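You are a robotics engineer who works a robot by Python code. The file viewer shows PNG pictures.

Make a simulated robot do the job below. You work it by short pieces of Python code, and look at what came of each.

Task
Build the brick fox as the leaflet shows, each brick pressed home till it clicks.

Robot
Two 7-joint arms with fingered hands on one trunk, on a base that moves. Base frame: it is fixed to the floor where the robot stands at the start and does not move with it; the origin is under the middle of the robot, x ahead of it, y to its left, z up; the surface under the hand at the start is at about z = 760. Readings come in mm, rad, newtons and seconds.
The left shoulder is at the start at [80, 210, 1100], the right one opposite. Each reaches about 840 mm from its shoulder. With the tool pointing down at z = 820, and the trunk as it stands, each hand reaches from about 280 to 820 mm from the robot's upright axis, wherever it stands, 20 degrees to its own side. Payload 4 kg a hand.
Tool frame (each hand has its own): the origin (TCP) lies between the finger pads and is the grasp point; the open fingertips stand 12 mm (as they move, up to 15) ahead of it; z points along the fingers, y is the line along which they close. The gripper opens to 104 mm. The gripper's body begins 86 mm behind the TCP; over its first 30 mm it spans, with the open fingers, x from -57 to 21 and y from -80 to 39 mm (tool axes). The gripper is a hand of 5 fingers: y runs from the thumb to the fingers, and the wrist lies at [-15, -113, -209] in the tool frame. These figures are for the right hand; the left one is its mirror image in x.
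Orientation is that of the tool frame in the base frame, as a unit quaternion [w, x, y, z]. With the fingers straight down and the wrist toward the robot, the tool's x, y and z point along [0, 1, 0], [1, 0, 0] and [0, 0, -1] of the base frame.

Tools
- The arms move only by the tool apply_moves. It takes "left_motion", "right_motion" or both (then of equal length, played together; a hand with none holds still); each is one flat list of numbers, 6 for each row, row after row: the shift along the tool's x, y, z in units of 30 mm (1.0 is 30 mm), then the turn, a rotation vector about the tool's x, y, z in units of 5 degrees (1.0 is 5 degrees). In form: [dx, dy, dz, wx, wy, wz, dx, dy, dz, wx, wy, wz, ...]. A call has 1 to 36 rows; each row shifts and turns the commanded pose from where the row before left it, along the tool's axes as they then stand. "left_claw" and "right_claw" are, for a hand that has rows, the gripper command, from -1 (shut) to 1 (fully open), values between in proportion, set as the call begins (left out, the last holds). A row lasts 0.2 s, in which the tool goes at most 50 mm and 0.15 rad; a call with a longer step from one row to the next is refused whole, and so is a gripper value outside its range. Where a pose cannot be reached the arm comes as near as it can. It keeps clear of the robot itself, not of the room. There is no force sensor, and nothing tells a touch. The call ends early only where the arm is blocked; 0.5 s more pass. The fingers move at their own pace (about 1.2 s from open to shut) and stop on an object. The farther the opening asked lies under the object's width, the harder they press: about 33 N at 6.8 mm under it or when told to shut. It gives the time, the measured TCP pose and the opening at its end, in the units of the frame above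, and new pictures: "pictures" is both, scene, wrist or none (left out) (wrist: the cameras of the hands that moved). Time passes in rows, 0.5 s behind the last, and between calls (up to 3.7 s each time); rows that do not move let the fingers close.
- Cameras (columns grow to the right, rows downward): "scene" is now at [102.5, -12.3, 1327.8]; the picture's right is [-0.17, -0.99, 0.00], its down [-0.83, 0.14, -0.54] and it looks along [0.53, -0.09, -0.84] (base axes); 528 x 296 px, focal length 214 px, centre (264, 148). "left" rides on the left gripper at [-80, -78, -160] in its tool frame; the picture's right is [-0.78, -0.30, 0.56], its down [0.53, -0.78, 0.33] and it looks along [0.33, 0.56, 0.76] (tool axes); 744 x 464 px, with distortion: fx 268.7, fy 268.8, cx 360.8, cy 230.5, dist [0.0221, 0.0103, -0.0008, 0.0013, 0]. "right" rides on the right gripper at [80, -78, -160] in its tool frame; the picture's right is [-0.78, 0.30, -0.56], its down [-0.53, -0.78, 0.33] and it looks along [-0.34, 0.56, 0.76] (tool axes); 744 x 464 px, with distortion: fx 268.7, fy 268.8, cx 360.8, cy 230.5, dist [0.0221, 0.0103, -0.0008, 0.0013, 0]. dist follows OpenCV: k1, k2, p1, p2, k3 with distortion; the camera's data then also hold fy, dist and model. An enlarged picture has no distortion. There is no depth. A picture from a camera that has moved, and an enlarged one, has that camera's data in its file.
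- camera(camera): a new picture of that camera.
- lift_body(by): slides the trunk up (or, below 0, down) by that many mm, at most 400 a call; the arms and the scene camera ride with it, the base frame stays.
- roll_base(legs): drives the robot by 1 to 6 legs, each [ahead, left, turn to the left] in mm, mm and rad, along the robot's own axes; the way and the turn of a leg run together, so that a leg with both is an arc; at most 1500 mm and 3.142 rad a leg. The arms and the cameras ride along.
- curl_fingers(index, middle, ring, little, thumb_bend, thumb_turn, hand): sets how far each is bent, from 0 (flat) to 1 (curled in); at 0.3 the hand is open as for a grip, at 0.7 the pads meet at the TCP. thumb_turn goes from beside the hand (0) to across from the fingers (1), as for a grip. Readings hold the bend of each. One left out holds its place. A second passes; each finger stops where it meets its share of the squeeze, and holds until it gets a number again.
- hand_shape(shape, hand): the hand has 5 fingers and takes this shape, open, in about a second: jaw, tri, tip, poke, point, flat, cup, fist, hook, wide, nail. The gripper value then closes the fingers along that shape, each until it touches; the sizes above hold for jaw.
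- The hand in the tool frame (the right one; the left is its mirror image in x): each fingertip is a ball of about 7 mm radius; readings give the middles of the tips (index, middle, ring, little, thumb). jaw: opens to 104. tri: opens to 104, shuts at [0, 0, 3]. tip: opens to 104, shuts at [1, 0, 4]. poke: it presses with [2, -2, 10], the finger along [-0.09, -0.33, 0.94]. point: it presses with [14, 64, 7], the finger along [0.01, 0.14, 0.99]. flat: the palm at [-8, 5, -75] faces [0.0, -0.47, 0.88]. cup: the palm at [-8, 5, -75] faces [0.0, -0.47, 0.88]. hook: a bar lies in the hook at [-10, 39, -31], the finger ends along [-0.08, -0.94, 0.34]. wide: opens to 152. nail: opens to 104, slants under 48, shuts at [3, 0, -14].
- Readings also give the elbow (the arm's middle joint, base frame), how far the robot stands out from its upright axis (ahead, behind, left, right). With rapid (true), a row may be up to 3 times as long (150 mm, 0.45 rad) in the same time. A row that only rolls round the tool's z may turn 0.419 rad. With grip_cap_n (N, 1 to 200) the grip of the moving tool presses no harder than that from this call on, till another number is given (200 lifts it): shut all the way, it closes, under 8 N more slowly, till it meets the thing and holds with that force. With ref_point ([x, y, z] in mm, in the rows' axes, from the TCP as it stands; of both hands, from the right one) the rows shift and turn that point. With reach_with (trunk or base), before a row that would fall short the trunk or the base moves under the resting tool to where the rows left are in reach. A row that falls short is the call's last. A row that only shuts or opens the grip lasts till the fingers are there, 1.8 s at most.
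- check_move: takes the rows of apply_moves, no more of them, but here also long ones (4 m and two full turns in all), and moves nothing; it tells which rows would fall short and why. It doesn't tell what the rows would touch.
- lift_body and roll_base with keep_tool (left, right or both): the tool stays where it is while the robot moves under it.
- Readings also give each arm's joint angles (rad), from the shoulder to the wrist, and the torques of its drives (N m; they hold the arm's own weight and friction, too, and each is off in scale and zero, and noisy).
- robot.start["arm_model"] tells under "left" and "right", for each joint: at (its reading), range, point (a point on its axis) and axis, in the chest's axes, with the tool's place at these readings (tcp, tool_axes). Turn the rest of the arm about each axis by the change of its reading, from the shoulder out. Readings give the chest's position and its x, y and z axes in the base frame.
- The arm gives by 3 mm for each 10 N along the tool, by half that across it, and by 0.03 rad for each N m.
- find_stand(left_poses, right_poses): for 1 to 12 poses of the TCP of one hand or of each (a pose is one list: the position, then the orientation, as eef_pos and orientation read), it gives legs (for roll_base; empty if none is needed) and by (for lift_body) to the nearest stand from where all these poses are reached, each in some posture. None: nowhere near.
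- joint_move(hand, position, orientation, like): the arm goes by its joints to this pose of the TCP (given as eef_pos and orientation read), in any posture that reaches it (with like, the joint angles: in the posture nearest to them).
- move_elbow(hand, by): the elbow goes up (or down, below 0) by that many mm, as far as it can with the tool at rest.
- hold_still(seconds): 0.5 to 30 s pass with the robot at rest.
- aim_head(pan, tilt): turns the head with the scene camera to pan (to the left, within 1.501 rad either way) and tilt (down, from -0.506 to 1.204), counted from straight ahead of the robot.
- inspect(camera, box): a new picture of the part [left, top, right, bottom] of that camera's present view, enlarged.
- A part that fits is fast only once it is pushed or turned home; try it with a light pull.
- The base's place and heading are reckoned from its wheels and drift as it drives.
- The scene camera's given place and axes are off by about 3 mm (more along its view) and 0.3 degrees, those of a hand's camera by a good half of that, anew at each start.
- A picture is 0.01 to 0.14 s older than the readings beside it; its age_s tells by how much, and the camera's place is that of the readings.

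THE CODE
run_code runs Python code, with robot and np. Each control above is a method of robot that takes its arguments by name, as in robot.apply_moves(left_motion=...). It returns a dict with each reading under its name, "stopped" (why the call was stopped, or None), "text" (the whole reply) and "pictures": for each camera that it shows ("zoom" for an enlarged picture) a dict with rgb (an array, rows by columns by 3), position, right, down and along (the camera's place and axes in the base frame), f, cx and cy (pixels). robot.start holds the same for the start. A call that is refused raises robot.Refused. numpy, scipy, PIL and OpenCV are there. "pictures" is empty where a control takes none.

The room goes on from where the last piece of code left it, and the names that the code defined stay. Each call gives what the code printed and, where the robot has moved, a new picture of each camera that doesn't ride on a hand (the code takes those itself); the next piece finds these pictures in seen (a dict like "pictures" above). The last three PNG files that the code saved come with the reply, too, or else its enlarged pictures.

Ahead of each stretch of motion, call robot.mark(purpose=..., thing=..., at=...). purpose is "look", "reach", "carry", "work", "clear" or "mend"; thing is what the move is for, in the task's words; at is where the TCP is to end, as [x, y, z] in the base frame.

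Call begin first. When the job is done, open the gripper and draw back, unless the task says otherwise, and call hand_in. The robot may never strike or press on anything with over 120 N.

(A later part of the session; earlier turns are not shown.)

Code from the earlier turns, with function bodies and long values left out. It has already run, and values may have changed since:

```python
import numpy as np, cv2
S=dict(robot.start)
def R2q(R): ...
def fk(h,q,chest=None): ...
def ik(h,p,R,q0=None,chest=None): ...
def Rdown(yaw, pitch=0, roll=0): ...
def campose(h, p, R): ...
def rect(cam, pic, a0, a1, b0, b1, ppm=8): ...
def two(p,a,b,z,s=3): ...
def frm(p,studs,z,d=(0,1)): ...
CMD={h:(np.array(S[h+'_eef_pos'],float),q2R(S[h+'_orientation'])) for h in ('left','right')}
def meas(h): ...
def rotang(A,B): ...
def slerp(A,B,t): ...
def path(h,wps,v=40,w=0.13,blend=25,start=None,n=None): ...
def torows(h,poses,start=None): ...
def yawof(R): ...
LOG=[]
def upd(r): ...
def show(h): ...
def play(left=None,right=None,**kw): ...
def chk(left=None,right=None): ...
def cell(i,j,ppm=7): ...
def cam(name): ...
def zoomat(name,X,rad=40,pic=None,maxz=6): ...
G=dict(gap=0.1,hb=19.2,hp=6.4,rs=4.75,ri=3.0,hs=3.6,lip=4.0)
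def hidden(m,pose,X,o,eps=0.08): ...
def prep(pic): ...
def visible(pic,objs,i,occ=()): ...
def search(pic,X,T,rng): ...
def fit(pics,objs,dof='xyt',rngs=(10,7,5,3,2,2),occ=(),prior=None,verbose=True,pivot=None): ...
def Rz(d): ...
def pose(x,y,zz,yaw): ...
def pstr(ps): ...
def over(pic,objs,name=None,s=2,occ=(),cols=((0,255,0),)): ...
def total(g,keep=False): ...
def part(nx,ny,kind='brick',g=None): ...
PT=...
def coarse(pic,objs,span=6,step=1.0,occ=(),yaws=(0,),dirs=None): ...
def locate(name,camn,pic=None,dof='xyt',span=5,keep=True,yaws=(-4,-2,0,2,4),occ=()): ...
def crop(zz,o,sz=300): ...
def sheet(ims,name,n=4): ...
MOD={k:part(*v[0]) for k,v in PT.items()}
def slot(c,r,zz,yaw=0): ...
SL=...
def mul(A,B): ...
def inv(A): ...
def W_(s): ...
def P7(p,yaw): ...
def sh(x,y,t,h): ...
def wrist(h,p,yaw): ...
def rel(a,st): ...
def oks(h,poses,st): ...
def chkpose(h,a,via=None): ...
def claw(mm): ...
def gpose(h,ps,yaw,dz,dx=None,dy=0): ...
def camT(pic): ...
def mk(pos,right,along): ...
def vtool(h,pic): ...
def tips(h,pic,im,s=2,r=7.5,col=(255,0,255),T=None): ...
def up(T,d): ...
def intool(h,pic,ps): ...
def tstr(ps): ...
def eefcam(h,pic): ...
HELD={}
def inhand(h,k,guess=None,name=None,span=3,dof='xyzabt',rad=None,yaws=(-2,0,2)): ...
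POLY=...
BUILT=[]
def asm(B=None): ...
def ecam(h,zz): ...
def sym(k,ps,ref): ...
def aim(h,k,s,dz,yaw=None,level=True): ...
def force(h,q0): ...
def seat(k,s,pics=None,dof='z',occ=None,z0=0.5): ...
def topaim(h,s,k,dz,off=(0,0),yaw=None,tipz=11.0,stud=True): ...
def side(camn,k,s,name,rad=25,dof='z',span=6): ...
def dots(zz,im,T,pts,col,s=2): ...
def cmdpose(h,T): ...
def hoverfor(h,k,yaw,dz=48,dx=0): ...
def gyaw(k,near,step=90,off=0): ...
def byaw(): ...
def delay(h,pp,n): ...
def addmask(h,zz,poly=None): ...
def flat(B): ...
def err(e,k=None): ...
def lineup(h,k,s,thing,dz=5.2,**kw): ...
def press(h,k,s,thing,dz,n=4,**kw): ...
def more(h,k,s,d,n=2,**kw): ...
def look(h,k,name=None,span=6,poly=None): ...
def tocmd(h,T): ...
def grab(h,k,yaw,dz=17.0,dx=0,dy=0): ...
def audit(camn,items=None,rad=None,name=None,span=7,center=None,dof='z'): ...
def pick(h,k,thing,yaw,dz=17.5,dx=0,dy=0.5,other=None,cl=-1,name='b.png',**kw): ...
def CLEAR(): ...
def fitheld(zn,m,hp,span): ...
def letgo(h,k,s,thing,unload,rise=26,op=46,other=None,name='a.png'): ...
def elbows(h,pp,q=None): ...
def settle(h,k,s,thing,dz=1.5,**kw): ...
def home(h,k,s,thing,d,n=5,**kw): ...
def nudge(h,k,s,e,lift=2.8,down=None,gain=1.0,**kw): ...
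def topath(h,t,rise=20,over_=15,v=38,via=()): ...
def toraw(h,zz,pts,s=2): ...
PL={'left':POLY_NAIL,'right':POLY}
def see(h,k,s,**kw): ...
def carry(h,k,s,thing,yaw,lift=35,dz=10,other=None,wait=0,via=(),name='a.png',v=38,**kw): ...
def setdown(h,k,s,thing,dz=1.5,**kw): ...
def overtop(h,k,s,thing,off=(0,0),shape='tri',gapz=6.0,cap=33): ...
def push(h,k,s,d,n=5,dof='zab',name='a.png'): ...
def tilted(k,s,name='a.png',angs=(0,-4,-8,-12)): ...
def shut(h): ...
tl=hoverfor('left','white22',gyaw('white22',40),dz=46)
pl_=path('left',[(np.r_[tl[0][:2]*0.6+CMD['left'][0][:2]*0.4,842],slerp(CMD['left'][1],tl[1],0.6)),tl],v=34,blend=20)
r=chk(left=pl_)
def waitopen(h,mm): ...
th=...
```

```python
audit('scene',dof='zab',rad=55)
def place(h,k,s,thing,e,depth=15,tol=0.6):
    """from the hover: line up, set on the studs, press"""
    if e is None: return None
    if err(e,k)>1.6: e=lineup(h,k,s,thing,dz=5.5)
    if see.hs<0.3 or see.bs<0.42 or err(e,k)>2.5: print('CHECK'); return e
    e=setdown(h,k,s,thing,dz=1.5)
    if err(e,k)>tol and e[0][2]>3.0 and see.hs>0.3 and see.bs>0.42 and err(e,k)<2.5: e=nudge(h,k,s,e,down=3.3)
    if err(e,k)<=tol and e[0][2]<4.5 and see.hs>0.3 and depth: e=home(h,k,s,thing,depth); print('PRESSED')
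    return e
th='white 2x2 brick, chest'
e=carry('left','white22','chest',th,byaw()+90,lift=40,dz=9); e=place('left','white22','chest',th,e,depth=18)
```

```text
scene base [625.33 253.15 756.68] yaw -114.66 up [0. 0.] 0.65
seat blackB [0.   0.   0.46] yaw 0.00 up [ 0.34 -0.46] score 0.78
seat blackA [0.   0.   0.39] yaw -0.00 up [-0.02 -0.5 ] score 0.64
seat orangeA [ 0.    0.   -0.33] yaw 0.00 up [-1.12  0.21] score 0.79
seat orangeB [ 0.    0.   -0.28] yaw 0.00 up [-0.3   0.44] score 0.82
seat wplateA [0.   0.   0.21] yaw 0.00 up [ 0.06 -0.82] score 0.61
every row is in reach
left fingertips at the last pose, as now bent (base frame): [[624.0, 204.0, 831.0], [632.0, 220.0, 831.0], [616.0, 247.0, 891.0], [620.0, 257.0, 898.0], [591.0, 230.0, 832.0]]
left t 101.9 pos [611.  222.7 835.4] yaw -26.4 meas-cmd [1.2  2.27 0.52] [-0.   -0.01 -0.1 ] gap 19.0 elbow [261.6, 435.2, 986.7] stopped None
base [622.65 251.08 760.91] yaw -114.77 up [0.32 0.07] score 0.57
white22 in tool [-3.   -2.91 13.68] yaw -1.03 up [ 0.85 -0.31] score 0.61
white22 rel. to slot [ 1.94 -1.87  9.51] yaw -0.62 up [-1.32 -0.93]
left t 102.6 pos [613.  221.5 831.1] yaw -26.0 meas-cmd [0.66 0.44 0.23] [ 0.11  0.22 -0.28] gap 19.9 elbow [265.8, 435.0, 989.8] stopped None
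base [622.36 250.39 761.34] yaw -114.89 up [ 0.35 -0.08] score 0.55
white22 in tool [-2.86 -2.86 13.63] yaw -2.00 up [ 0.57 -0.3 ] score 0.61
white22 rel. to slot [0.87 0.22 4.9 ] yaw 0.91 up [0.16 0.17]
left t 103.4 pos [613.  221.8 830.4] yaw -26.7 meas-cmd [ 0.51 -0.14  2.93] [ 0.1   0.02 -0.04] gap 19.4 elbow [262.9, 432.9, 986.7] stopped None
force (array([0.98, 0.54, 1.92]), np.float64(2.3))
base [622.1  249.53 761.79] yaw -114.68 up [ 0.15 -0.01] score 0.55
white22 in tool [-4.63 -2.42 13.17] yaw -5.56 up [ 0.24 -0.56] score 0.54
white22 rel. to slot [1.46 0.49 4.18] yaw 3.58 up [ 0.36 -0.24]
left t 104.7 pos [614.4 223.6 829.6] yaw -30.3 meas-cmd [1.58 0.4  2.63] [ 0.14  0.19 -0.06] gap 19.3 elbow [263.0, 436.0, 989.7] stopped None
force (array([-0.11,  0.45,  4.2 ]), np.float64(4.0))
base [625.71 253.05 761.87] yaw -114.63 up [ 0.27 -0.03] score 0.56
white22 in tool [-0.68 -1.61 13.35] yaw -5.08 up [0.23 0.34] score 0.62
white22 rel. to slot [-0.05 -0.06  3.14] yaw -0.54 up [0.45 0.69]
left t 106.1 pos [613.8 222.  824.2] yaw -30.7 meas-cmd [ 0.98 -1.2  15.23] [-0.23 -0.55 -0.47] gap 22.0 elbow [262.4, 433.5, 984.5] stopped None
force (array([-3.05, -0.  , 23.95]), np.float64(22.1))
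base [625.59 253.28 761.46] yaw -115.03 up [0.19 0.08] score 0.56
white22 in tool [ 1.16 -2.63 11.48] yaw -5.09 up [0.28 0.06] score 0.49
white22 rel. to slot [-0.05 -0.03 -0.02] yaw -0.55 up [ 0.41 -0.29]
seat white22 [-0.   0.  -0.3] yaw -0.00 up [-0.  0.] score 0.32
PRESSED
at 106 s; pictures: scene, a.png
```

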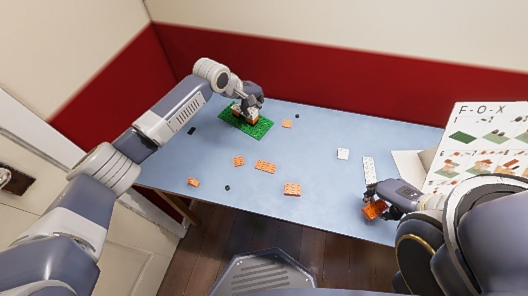

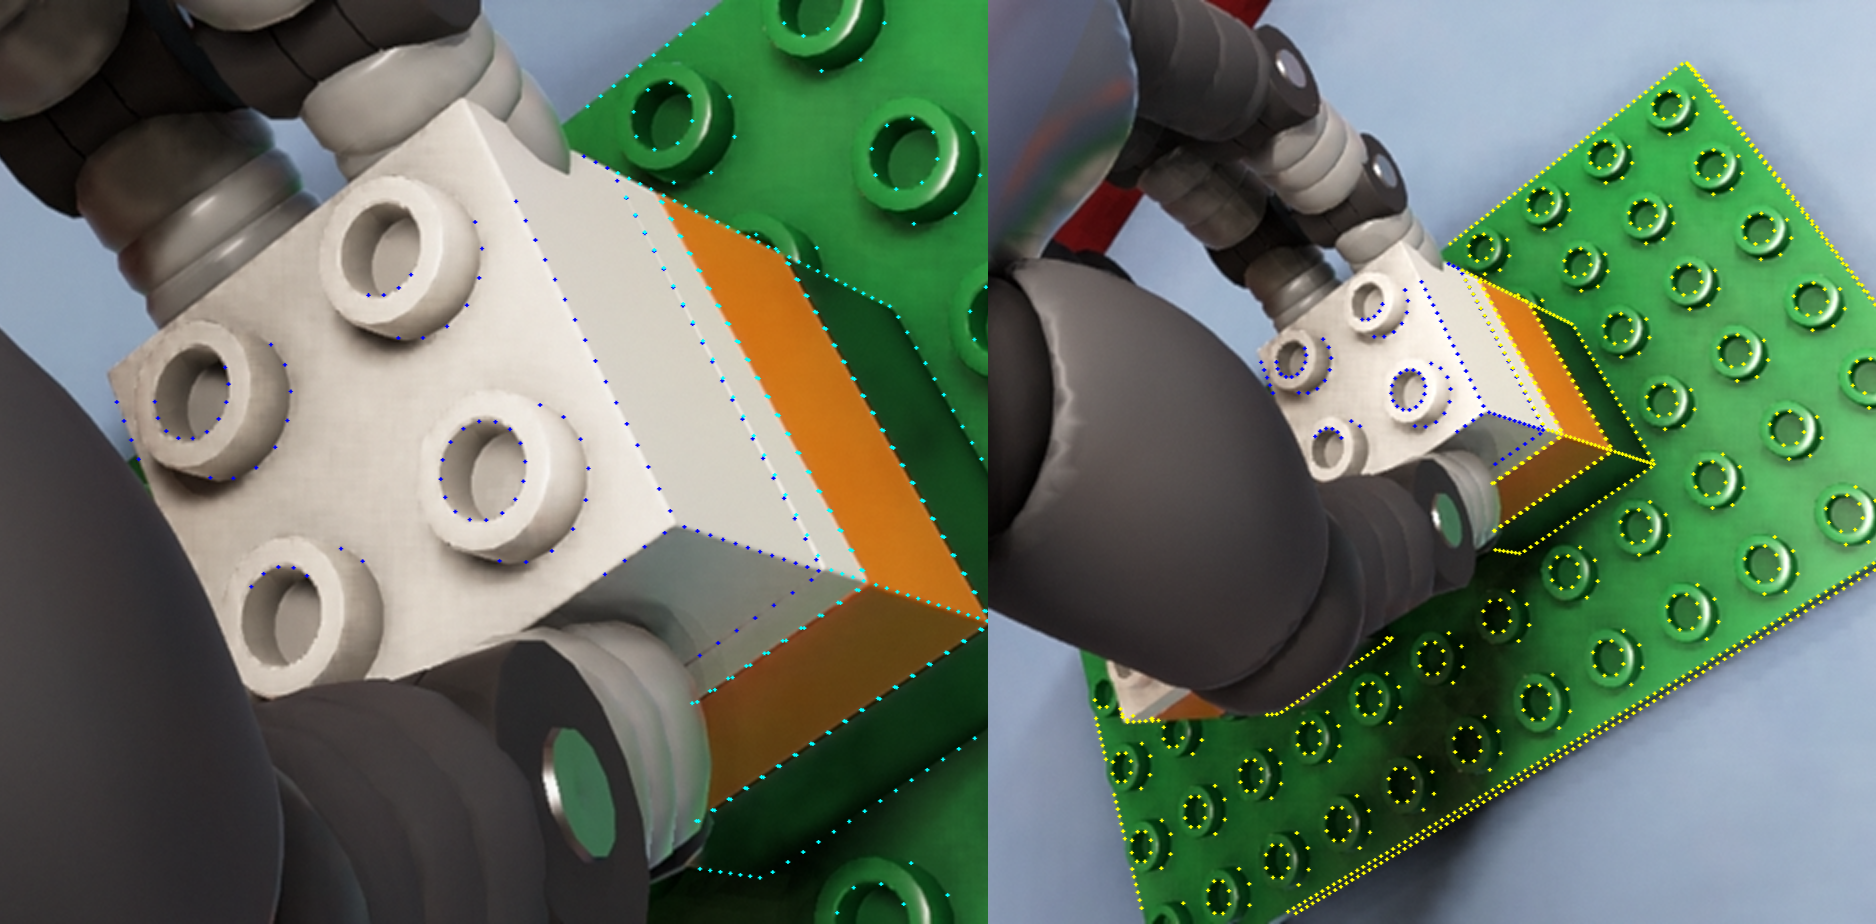

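```python
letgo('left','white22','chest',th,14,rise=28); BUILT.append(('white22','chest'))
OFF=np.zeros(3)
def aim(h,k,s,dz,yaw=None):
    T=W_(s); T=(T[0]+PT['base'][1][1]@(OFF+[0,0,dz]),T[1]); E=meas(h); H=HELD[h]
    ref=mul((E[0],E[1] if yaw is None else Rdown(yaw)),H); Tt=sym(k,T,ref); D=mul(Tt,inv(H)); c,C=CMD[h]
    return (c+D[0]-E[0],D[1]@E[1].T@C)
PARK=(np.array([405,405,835.]),Rdown(-38))
pl_=path('left',[up(CMD['left'],8),(np.array([520,320,868.]),Rdown(-34)),PARK],v=38,blend=8)
inhand('right','o24'); th='orange 2x4 brick, body'; OFF=np.array([-6.,0,0])
e=carry('right','o24','body',th,byaw()+90,lift=40,dz=10,other={'left':pl_},wait=1); OFF=np.zeros(3)
```

```text
left t 106.7 pos [615.2 222.1 825.3] yaw -30.4 meas-cmd [ 2.38 -1.1   2.33] [-0.1  -0.08 -0.16] gap 22.0 elbow [263.8, 432.7, 986.7] stopped None
left t 108.7 pos [613.  221.7 851.7] yaw -30.2 meas-cmd [ 0.18 -1.5   0.73] [ 0.05 -0.12  0.04] gap 45.8 elbow [266.6, 432.8, 996.1] stopped None
base [625.47 253.33 761.62] yaw -114.56 up [ 0.16 -0.04] score 0.53
seat white22 [-0.    0.   -0.17] yaw -0.00 up [-0.  0.] score 0.42
right o24 in tool [-3.42 -2.38 15.87] yaw -0.73 up [ 1.49 -0.16] score 0.40
every row is in reach
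left fingertips at the last pose, as now bent (base frame): [[424.0, 380.0, 831.0], [435.0, 394.0, 831.0], [416.0, 429.0, 890.0], [422.0, 439.0, 897.0], [382.0, 424.0, 832.0]]
right fingertips at the last pose, as now bent (base frame): [[659.0, 274.0, 836.0], [651.0, 257.0, 836.0], [625.0, 252.0, 904.0], [618.0, 242.0, 910.0], [618.0, 282.0, 837.0]]
left t 113.5 pos [404.9 406.  835.6] yaw -37.8 meas-cmd [-0.1  1.   0.6] [-0.26  0.    0.21] gap 45.8 elbow [50.8, 508.5, 923.6] stopped None
right t 113.5 pos [641.7 274.6 840.4] yaw -24.9 meas-cmd [1.24 0.86 1.05] [-0.14  0.03  0.27] gap 21.4 elbow [309.1, 119.8, 962.2] stopped None
base [627.85 255.02 761.21] yaw -114.64 up [0.04 0.15] score 0.59
o24 in tool [-3.51 -2.35 16.12] yaw -1.09 up [ 1.57 -0.04] score 0.57
o24 rel. to slot [-4.23  2.   11.87] yaw 0.83 up [-0.25  0.33]
at 114 s; pictures: scene, a.png
```

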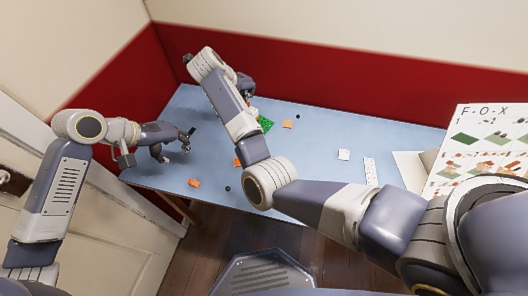

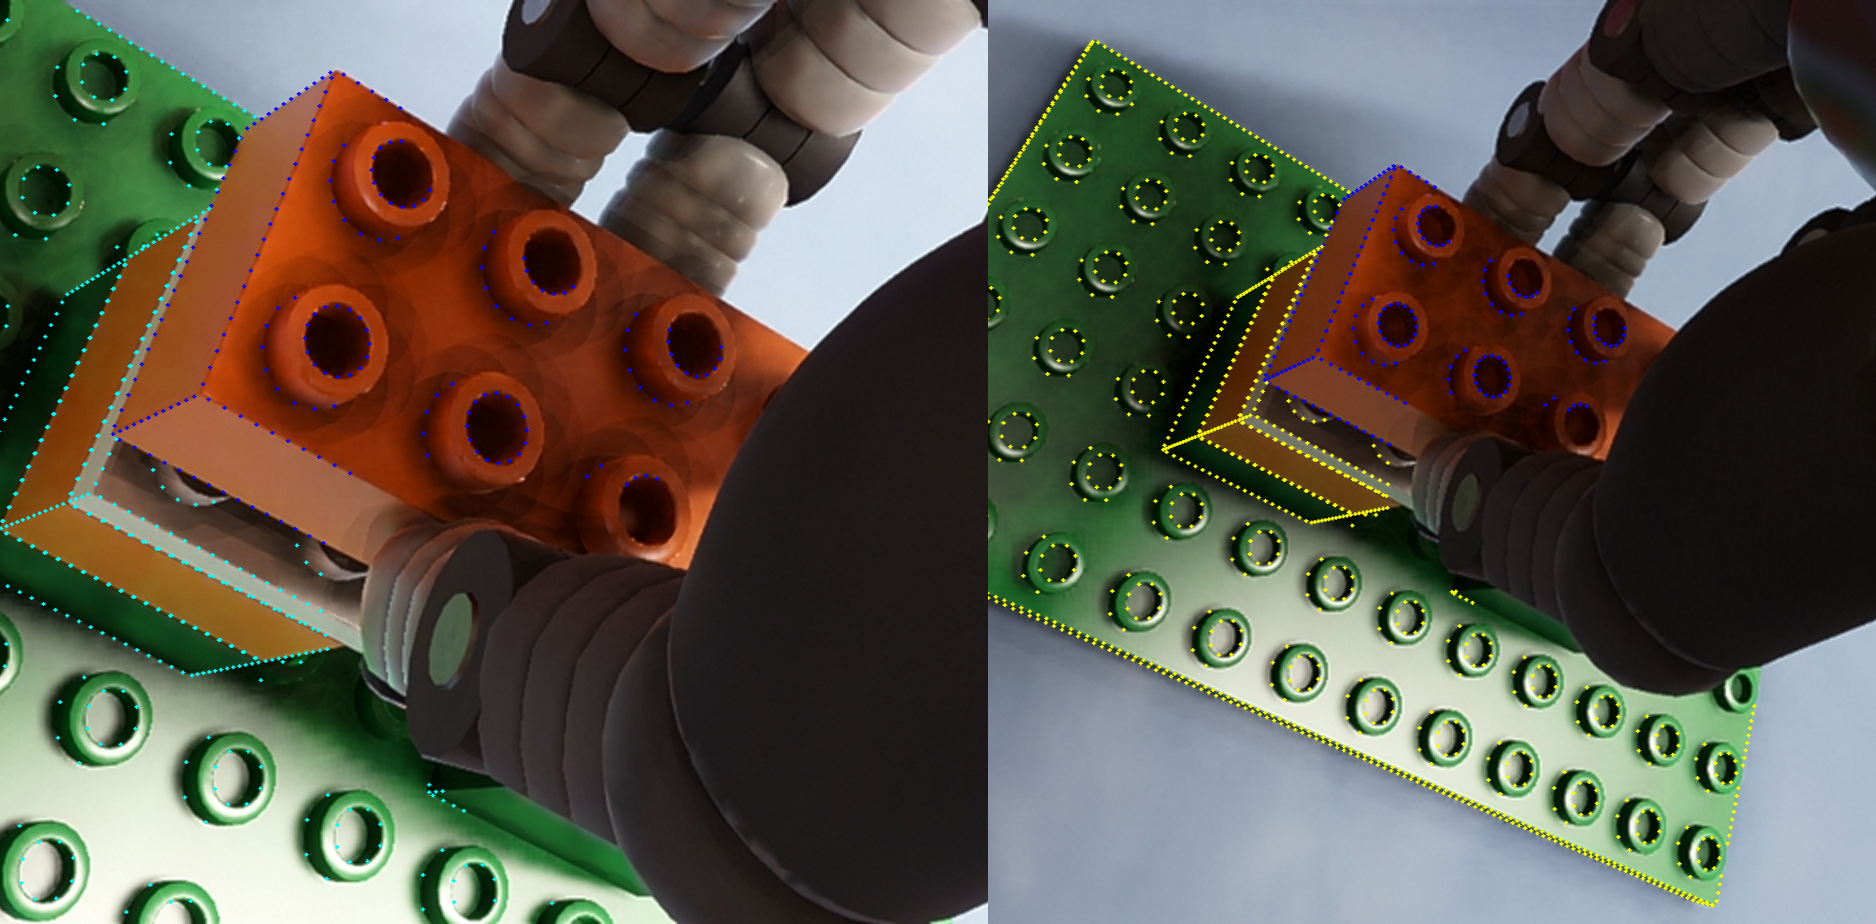

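```python
OFF=np.array([-0.6,0,0]); e=lineup('right','o24','body',th,dz=5.5); OFF=np.zeros(3)
if err(e,'o24')<1.6: e=place('right','o24','body',th,e,depth=21)
```

```text
right t 114.3 pos [638.  271.4 833.8] yaw -25.7 meas-cmd [0.97 0.23 0.79] [-0.24  0.03  0.27] gap 20.5 elbow [304.9, 115.5, 957.7] stopped None
base [627.85 254.48 761.07] yaw -114.61 up [0.12 0.11] score 0.61
o24 in tool [-2.14 -2.12 16.2 ] yaw -4.26 up [0.36 0.95] score 0.56
o24 rel. to slot [-1.75 -0.02  5.33] yaw 3.13 up [1.15 0.85]
at 114 s; pictures: scene, a.png
```

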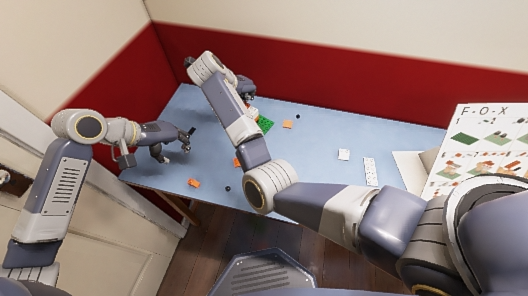

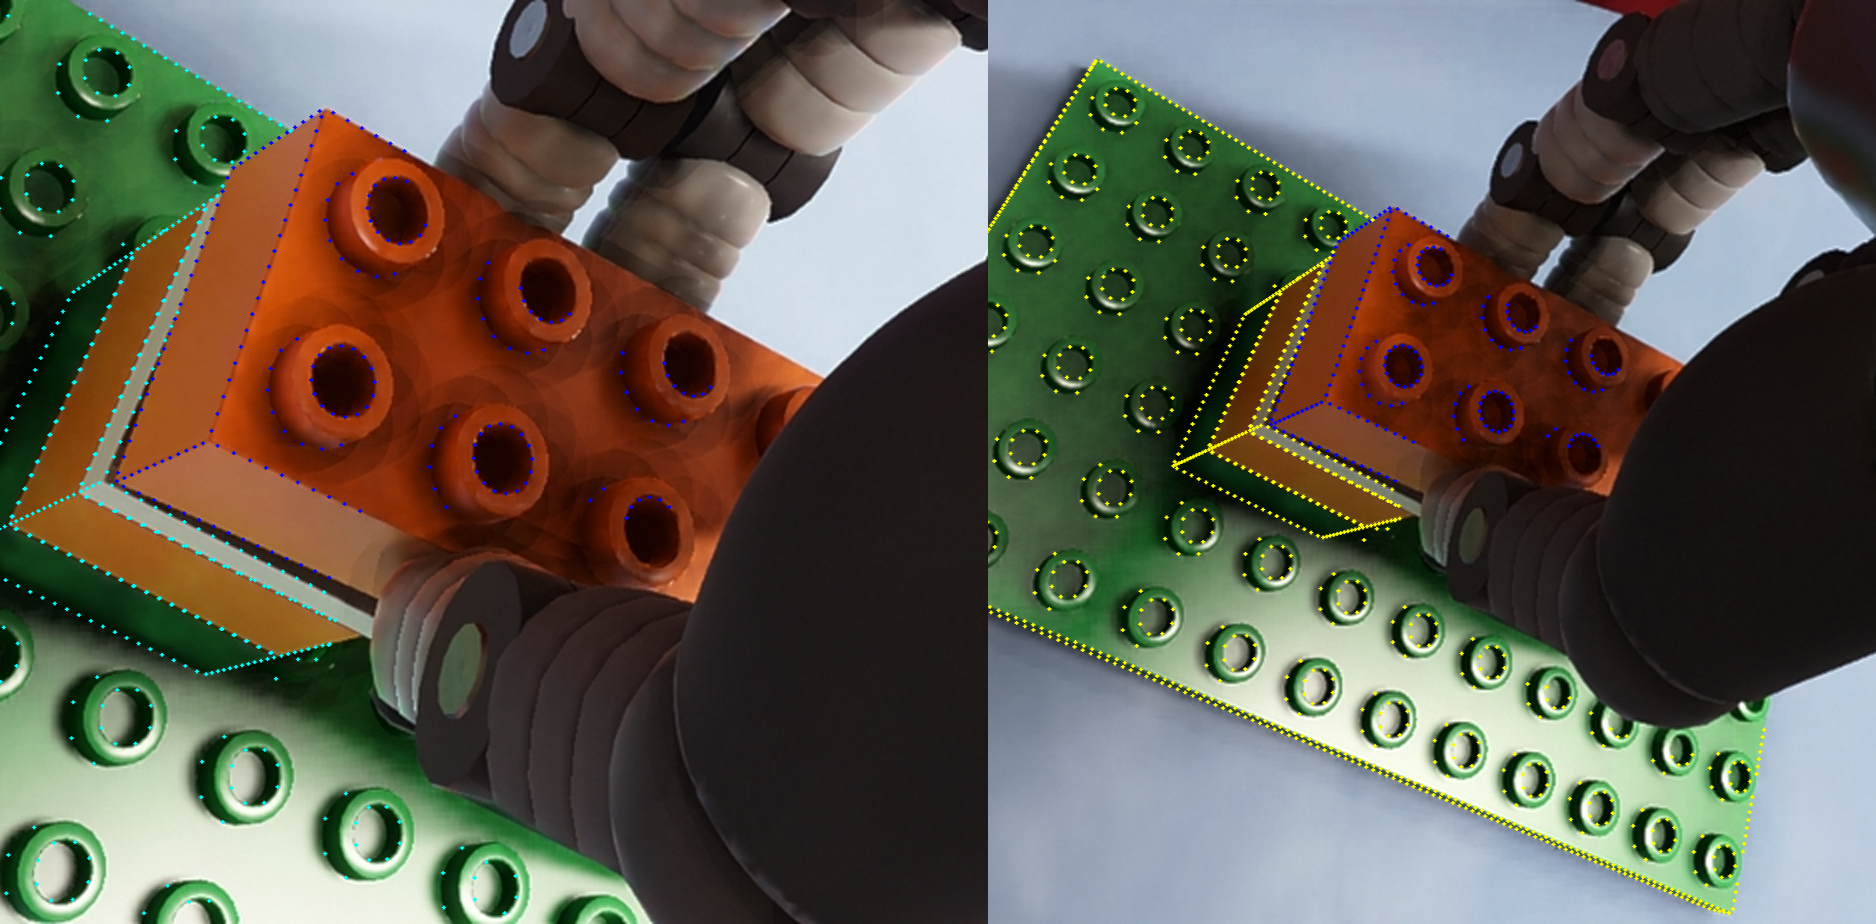

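```python
for L in LOG[-6:]: print(L['t'],L['right_fingertips'][:2],L['right_fingertips'][4],L['right_finger_gap'])
OFF=np.array([-0.5,0,0]); t=aim('right','o24','body',5.5); OFF=np.zeros(3)
play(right=path('right',[t],n=2)+[t],right_claw=-1,grip_cap_n=18); print(S['right_fingertips']); e=see('right','o24','body',span=3)
```

```text
104.7 [[7.6, 17.5, 4.0], [-10.8, 17.8, 2.7]] [-1.7, -21.6, 2.9] 21.4
106.1 [[7.6, 17.5, 4.0], [-10.8, 17.8, 2.7]] [-1.7, -21.6, 2.9] 21.4
106.7 [[7.6, 17.5, 4.0], [-10.8, 17.8, 2.7]] [-1.7, -21.6, 2.9] 21.4
108.7 [[7.6, 17.5, 4.0], [-10.8, 17.8, 2.7]] [-1.7, -21.6, 2.9] 21.4
113.5 [[7.6, 17.5, 4.0], [-10.8, 17.8, 2.7]] [-1.7, -21.6, 2.9] 21.4
114.3 [[9.7, 18.2, 3.5], [-7.1, 19.2, 4.4]] [-1.6, -21.3, 2.8] 20.5
right t 115.3 pos [635.4 271.2 835. ] yaw -29.3 meas-cmd [-1.1   0.91  1.83] [ 0.04  0.02 -0.2 ] gap 22.4 elbow [309.4, 118.6, 966.3] stopped None
[[7.0, 19.6, 4.6], [-7.1, 19.2, 4.4], [-24.5, -4.1, -64.9], [-37.0, -6.7, -71.9], [0.6, -21.6, 3.2]]
base [626.72 254.97 761.67] yaw -114.65 up [-0.04  0.08] score 0.59
o24 in tool [-1.23 -2.41 16.39] yaw 1.16 up [-0.3   1.39] score 0.57
o24 rel. to slot [-1.39 -1.07  5.72] yaw -5.84 up [0.86 0.6 ]
at 115 s; pictures: scene, a.png
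```

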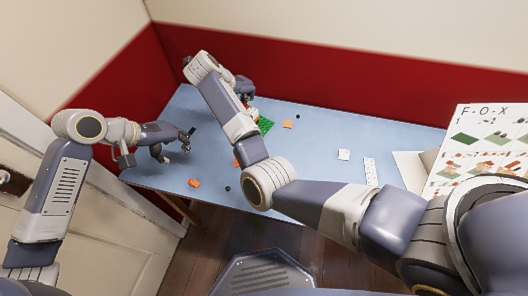

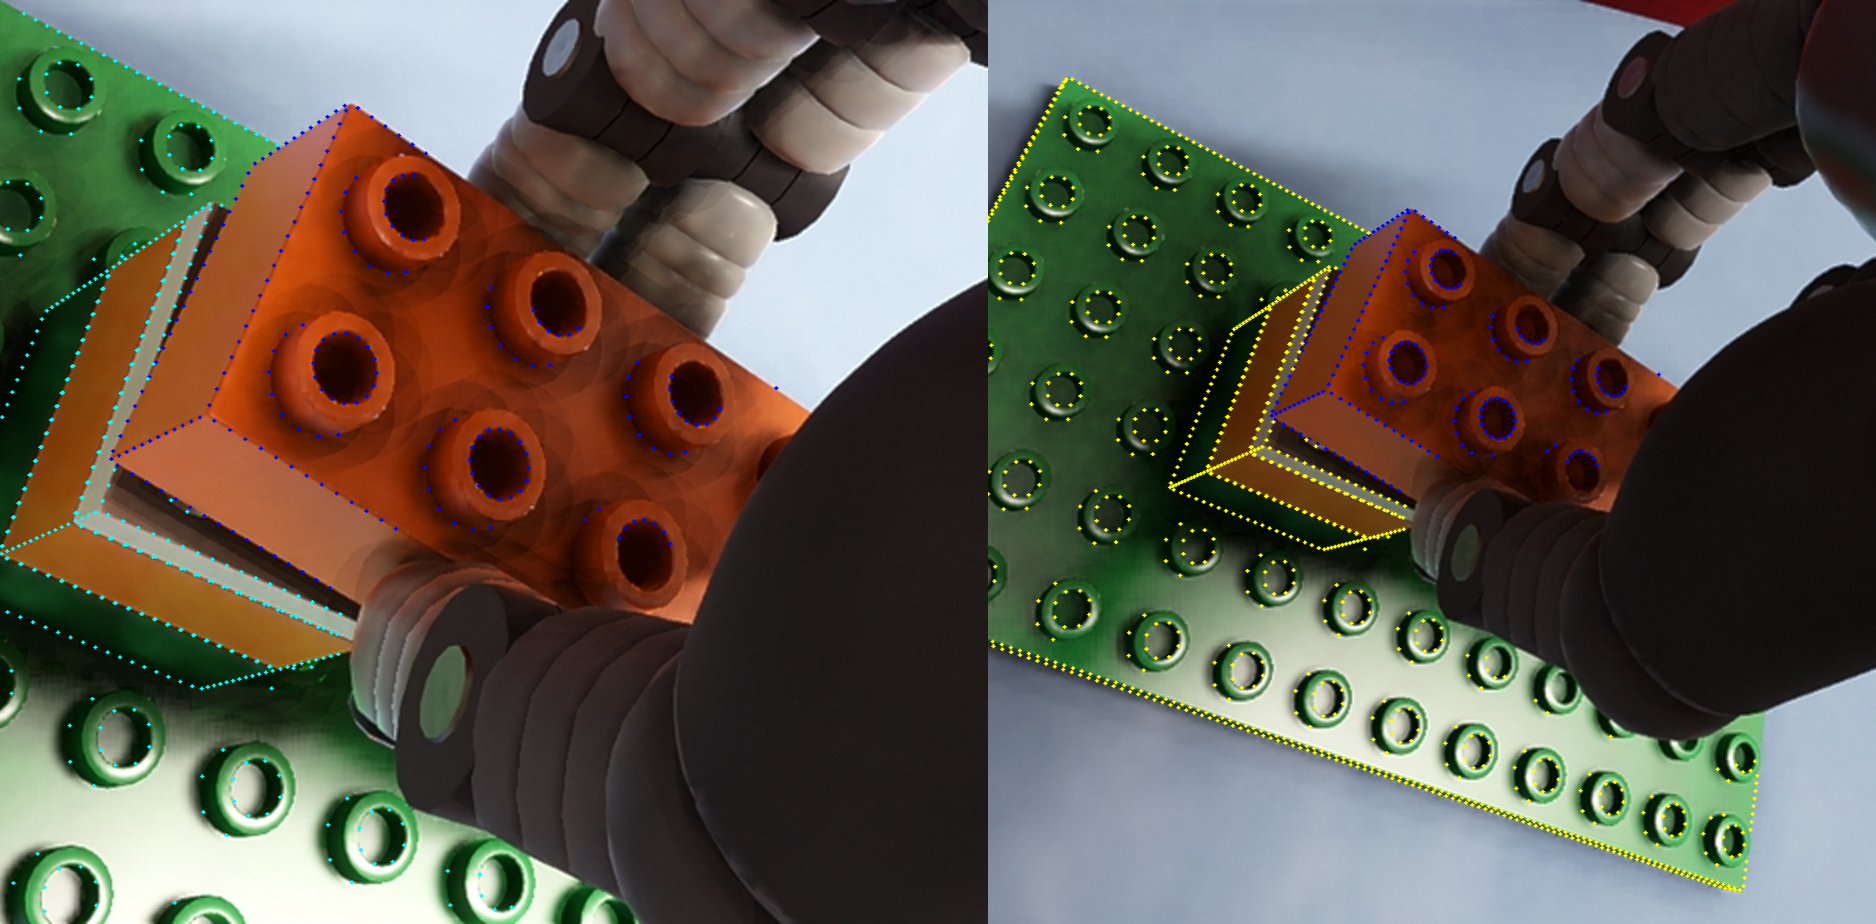

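```python
import inspect as I_
for s in SL: print(s, SL[s] if not isinstance(SL[s],tuple) or len(SL[s])!=2 else (np.round(SL[s][0],1)), pstr(W_(s)))
for k in PT: print(k, pstr(PT[k][1]), {a:(b if np.isscalar(b) else '..') for a,b in MOD[k].items()} if k in MOD else None)
print(G)
print(S['text'] if 'text' in S else S)
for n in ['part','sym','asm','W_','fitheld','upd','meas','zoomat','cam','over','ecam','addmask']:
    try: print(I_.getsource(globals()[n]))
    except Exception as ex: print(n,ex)
```

```text
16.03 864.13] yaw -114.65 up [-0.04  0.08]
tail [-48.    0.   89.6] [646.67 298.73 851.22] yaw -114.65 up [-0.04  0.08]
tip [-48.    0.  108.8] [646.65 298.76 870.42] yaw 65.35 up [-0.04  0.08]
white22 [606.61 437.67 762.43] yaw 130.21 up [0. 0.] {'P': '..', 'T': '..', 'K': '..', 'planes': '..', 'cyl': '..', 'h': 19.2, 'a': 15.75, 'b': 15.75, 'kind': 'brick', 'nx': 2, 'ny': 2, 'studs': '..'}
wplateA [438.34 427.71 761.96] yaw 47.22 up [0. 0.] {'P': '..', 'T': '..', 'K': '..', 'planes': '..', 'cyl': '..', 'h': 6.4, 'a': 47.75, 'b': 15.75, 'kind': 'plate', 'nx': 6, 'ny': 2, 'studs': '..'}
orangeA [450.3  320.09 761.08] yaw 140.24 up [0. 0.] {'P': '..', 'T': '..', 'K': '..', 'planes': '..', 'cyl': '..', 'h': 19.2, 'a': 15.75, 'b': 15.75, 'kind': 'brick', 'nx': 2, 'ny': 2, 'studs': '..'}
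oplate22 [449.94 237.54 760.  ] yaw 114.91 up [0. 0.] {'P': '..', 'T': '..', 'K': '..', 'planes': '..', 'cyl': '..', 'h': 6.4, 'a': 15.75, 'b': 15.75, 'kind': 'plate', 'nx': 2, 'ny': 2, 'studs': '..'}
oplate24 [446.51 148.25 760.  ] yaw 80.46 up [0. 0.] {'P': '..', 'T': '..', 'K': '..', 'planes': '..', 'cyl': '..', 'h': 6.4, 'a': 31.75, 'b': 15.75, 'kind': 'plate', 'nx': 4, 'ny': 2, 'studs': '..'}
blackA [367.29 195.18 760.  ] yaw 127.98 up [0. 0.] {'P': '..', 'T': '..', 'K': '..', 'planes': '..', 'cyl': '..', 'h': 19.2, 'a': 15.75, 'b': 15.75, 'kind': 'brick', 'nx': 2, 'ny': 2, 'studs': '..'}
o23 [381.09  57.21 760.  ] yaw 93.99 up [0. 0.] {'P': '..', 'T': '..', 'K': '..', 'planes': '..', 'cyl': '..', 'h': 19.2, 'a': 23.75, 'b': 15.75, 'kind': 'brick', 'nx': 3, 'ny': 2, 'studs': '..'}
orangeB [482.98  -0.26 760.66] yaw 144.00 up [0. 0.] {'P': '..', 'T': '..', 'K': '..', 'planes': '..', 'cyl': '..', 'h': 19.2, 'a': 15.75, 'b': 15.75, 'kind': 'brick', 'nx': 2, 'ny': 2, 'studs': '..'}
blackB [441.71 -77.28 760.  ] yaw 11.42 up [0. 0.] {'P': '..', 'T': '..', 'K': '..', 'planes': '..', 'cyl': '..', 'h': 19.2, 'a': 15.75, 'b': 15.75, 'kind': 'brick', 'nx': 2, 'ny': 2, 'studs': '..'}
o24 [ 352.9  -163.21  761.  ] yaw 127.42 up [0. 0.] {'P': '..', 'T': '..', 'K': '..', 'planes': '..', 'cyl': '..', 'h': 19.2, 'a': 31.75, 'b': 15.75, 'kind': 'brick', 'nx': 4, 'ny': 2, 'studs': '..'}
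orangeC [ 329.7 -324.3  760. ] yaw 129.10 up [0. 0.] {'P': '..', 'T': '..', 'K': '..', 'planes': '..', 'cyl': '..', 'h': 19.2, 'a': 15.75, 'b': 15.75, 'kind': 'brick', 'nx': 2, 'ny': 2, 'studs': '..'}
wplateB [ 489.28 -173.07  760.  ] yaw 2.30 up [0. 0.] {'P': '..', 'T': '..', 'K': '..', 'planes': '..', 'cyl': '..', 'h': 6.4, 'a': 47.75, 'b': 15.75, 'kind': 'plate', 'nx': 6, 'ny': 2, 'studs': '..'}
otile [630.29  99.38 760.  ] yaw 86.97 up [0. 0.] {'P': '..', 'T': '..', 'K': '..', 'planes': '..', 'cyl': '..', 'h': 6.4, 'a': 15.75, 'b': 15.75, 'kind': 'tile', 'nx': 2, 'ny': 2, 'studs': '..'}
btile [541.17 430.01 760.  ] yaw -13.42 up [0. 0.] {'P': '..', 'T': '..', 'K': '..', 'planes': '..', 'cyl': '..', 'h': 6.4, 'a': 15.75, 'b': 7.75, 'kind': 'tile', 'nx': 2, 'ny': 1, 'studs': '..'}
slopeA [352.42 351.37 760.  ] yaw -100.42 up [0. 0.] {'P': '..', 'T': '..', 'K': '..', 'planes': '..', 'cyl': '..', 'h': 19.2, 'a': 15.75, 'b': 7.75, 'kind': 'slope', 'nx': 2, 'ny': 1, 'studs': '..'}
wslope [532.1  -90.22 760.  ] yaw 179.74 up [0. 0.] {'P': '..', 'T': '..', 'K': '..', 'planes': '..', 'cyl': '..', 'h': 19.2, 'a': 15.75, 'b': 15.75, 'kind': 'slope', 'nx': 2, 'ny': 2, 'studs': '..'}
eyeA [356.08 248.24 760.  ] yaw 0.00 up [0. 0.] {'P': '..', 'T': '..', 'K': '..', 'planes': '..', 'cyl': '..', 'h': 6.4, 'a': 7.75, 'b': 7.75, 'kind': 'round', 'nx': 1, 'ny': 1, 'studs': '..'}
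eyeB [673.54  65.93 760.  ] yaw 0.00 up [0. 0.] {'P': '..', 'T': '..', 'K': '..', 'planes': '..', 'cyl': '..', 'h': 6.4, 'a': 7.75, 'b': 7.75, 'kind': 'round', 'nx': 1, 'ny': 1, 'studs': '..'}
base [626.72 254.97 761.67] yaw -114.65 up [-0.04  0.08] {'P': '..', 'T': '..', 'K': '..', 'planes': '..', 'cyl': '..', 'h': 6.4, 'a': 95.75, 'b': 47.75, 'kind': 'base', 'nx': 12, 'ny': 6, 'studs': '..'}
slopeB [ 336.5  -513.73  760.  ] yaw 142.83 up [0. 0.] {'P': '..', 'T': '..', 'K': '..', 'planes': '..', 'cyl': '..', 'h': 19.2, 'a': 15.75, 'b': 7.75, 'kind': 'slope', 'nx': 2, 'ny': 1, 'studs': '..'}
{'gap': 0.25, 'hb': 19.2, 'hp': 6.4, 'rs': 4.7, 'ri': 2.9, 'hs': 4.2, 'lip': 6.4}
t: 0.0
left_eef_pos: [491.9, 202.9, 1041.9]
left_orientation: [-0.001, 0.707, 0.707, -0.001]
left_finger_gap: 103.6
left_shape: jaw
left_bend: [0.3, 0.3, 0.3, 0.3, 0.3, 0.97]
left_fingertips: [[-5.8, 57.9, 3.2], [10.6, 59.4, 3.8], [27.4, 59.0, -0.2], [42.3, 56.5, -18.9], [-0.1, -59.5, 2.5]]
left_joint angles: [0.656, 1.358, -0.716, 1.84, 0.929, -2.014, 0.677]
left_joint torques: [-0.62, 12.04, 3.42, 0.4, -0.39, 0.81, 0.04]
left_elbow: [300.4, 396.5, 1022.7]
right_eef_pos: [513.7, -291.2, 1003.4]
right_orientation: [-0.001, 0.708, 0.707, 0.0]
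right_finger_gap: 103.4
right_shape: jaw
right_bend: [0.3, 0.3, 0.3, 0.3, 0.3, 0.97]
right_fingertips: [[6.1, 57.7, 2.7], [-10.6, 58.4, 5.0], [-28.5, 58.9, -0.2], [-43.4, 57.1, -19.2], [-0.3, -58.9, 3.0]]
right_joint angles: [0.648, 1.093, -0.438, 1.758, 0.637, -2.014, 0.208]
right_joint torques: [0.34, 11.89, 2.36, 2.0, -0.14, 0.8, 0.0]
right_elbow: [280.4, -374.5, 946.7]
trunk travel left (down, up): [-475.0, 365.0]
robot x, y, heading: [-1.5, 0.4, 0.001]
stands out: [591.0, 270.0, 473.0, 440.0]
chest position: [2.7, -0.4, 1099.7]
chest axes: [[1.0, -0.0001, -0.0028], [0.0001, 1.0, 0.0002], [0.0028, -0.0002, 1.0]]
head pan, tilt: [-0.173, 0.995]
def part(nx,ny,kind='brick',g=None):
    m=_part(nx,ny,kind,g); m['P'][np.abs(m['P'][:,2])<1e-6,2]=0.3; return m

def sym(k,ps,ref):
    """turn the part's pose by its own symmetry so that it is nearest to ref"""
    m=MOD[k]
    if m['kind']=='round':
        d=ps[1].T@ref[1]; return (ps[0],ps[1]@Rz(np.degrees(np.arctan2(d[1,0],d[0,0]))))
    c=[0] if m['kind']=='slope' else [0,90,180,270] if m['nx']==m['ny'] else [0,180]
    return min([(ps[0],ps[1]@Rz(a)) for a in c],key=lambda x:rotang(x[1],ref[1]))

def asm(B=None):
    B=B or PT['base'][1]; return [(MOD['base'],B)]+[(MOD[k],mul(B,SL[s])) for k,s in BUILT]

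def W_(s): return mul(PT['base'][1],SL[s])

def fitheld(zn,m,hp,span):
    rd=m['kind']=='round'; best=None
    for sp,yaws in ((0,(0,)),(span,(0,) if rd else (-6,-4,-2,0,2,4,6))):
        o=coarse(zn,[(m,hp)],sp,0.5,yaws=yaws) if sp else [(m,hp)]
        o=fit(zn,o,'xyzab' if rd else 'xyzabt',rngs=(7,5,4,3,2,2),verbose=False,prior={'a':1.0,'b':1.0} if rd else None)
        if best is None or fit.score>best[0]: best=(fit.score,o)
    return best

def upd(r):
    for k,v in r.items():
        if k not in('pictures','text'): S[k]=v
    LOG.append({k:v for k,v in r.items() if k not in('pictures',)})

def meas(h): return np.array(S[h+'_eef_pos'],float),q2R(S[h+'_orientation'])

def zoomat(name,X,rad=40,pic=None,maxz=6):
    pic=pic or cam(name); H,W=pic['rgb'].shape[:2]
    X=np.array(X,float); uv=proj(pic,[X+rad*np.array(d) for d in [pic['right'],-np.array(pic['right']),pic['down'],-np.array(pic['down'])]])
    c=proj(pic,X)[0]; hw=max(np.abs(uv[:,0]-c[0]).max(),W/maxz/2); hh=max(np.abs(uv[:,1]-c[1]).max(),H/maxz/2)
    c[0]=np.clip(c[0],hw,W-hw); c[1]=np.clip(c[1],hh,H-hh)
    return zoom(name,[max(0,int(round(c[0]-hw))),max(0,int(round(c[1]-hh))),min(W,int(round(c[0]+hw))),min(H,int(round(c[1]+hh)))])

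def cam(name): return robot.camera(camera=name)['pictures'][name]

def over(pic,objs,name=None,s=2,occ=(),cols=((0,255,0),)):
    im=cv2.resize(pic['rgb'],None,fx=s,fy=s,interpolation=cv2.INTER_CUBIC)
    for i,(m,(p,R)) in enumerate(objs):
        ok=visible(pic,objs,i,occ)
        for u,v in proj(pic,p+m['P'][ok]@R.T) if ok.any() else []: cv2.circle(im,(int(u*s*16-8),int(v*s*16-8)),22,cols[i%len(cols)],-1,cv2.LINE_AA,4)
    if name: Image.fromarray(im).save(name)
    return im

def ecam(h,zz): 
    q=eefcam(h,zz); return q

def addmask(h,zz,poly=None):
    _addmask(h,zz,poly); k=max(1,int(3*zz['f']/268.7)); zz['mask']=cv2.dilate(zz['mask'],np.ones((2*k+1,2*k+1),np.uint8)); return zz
at 115 s; pictures: none, as the robot has not moved
```

```python
for s in SL: print(s, pstr(SL[s]))
print({k:S[k] for k in S if k.startswith('right')})
e=see('right','o24','body',name='a.png')
```

```text
foot_r [-32.    0.    6.4] yaw 0.00 up [0. 0.]
foot_f [32.   0.   6.4] yaw 0.00 up [0. 0.]
leg_r [-32.    0.   25.6] yaw 0.00 up [0. 0.]
leg_f [32.   0.  25.6] yaw 0.00 up [0. 0.]
belly [ 0.   0.  44.8] yaw 0.00 up [0. 0.]
body [-16.    0.   51.2] yaw 0.00 up [0. 0.]
chest [32.   0.  51.2] yaw 0.00 up [0. 0.]
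rump [-40.    0.   70.4] yaw 0.00 up [0. 0.]
neck [32.   0.  70.4] yaw 0.00 up [0. 0.]
head [32.   0.  76.8] yaw 0.00 up [0. 0.]
snout [64.   0.  76.8] yaw 0.00 up [0. 0.]
back [ 0.   0.  76.8] yaw 0.00 up [0. 0.]
brow [32.  0. 96.] yaw 90.00 up [0. 0.]
nose [72.   0.  83.2] yaw 90.00 up [0. 0.]
eye1 [ 40.   -8.  102.4] yaw 0.00 up [0. 0.]
eye2 [ 40.    8.  102.4] yaw 0.00 up [0. 0.]
ear1 [ 32.  -24.  102.4] yaw 0.00 up [0. 0.]
ear2 [ 32.   24.  102.4] yaw 0.00 up [0. 0.]
tail [-48.    0.   89.6] yaw 0.00 up [0. 0.]
tip [-48.    0.  108.8] yaw 180.00 up [0. 0.]
{'right_eef_pos': [635.4, 271.2, 835.0], 'right_orientation': [0.004, 0.863, 0.505, 0.007], 'right_finger_gap': 22.4, 'right_shape': 'tri', 'right_bend': [0.61, 0.61, 1.0, 1.0, 0.59, 1.0], 'right_fingertips': [[7.0, 19.6, 4.6], [-7.1, 19.2, 4.4], [-24.5, -4.1, -64.9], [-37.0, -6.7, -71.9], [0.6, -21.6, 3.2]], 'right_joint angles': [-0.661, 1.021, 0.367, 0.798, -0.937, -1.541, 1.206], 'right_joint torques': [0.38, 15.23, -1.64, 5.25, -0.75, 0.28, 0.01], 'right_elbow': [309.4, 118.6, 966.3], "right joints allow a turn about the tool's z of": [0.524, -2.618]}
base [626.75 254.96 761.67] yaw -114.65 up [-0.06  0.09] score 0.59
o24 in tool [-1.23 -2.39 16.42] yaw 1.16 up [-0.35  1.37] score 0.58
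o24 rel. to slot [-1.39 -1.06  5.69] yaw -5.84 up [0.91 0.59]
at 115 s; pictures: a.png
```

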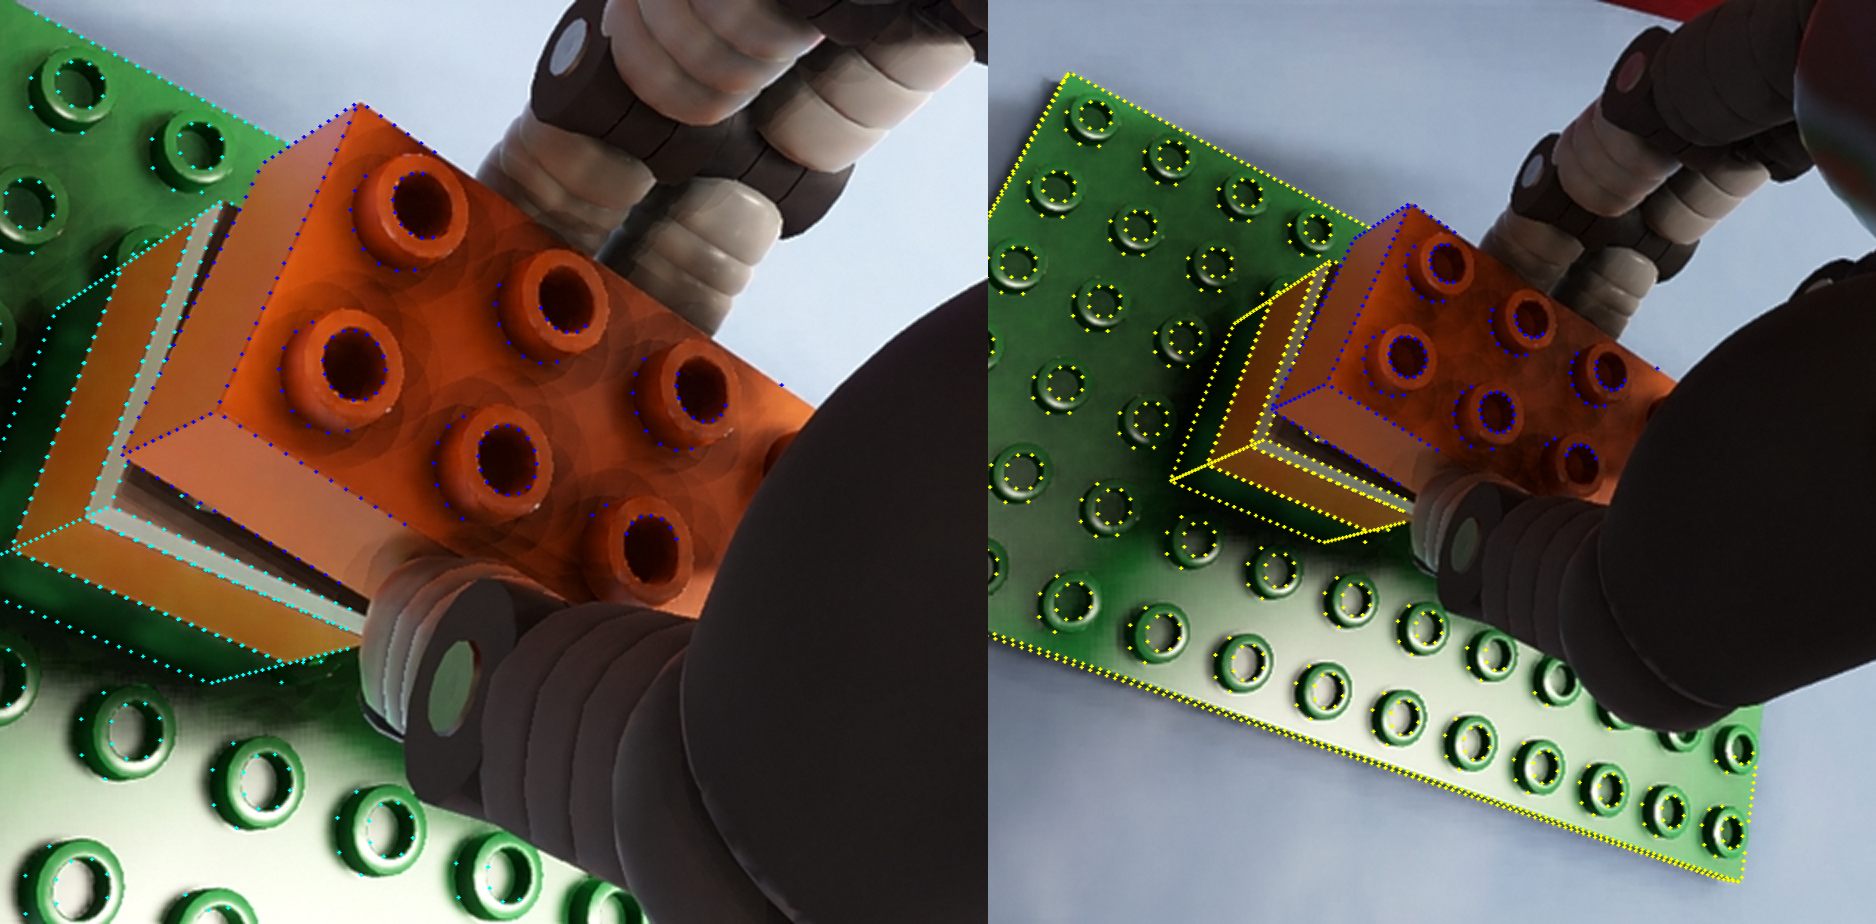

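```python
OFF=np.array([-0.5,0,0.]); e=lineup('right','o24','body',th,dz=5.5); OFF=np.zeros(3); print(err(e,'o24'), S['right_fingertips'])
```

```text
right t 116.2 pos [635.5 269.3 832.8] yaw -23.5 meas-cmd [-1.52 -0.29 -0.19] [-0.09 -0.07 -0.22] gap 22.5 elbow [302.1, 110.5, 951.7] stopped None
base [625.87 253.52 760.24] yaw -114.66 up [0.15 0.08] score 0.63
o24 in tool [-0.98 -2.41 16.36] yaw 0.14 up [-0.6   1.44] score 0.59
o24 rel. to slot [-1.06  0.13  4.99] yaw 1.02 up [ 0.24 -0.25]
1.486602316949028 [[8.2, 19.3, 4.4], [-7.5, 19.2, 3.8], [-24.5, -4.1, -64.9], [-37.0, -6.7, -71.9], [0.6, -21.6, 3.2]]
at 116 s; pictures: scene, a.png
```

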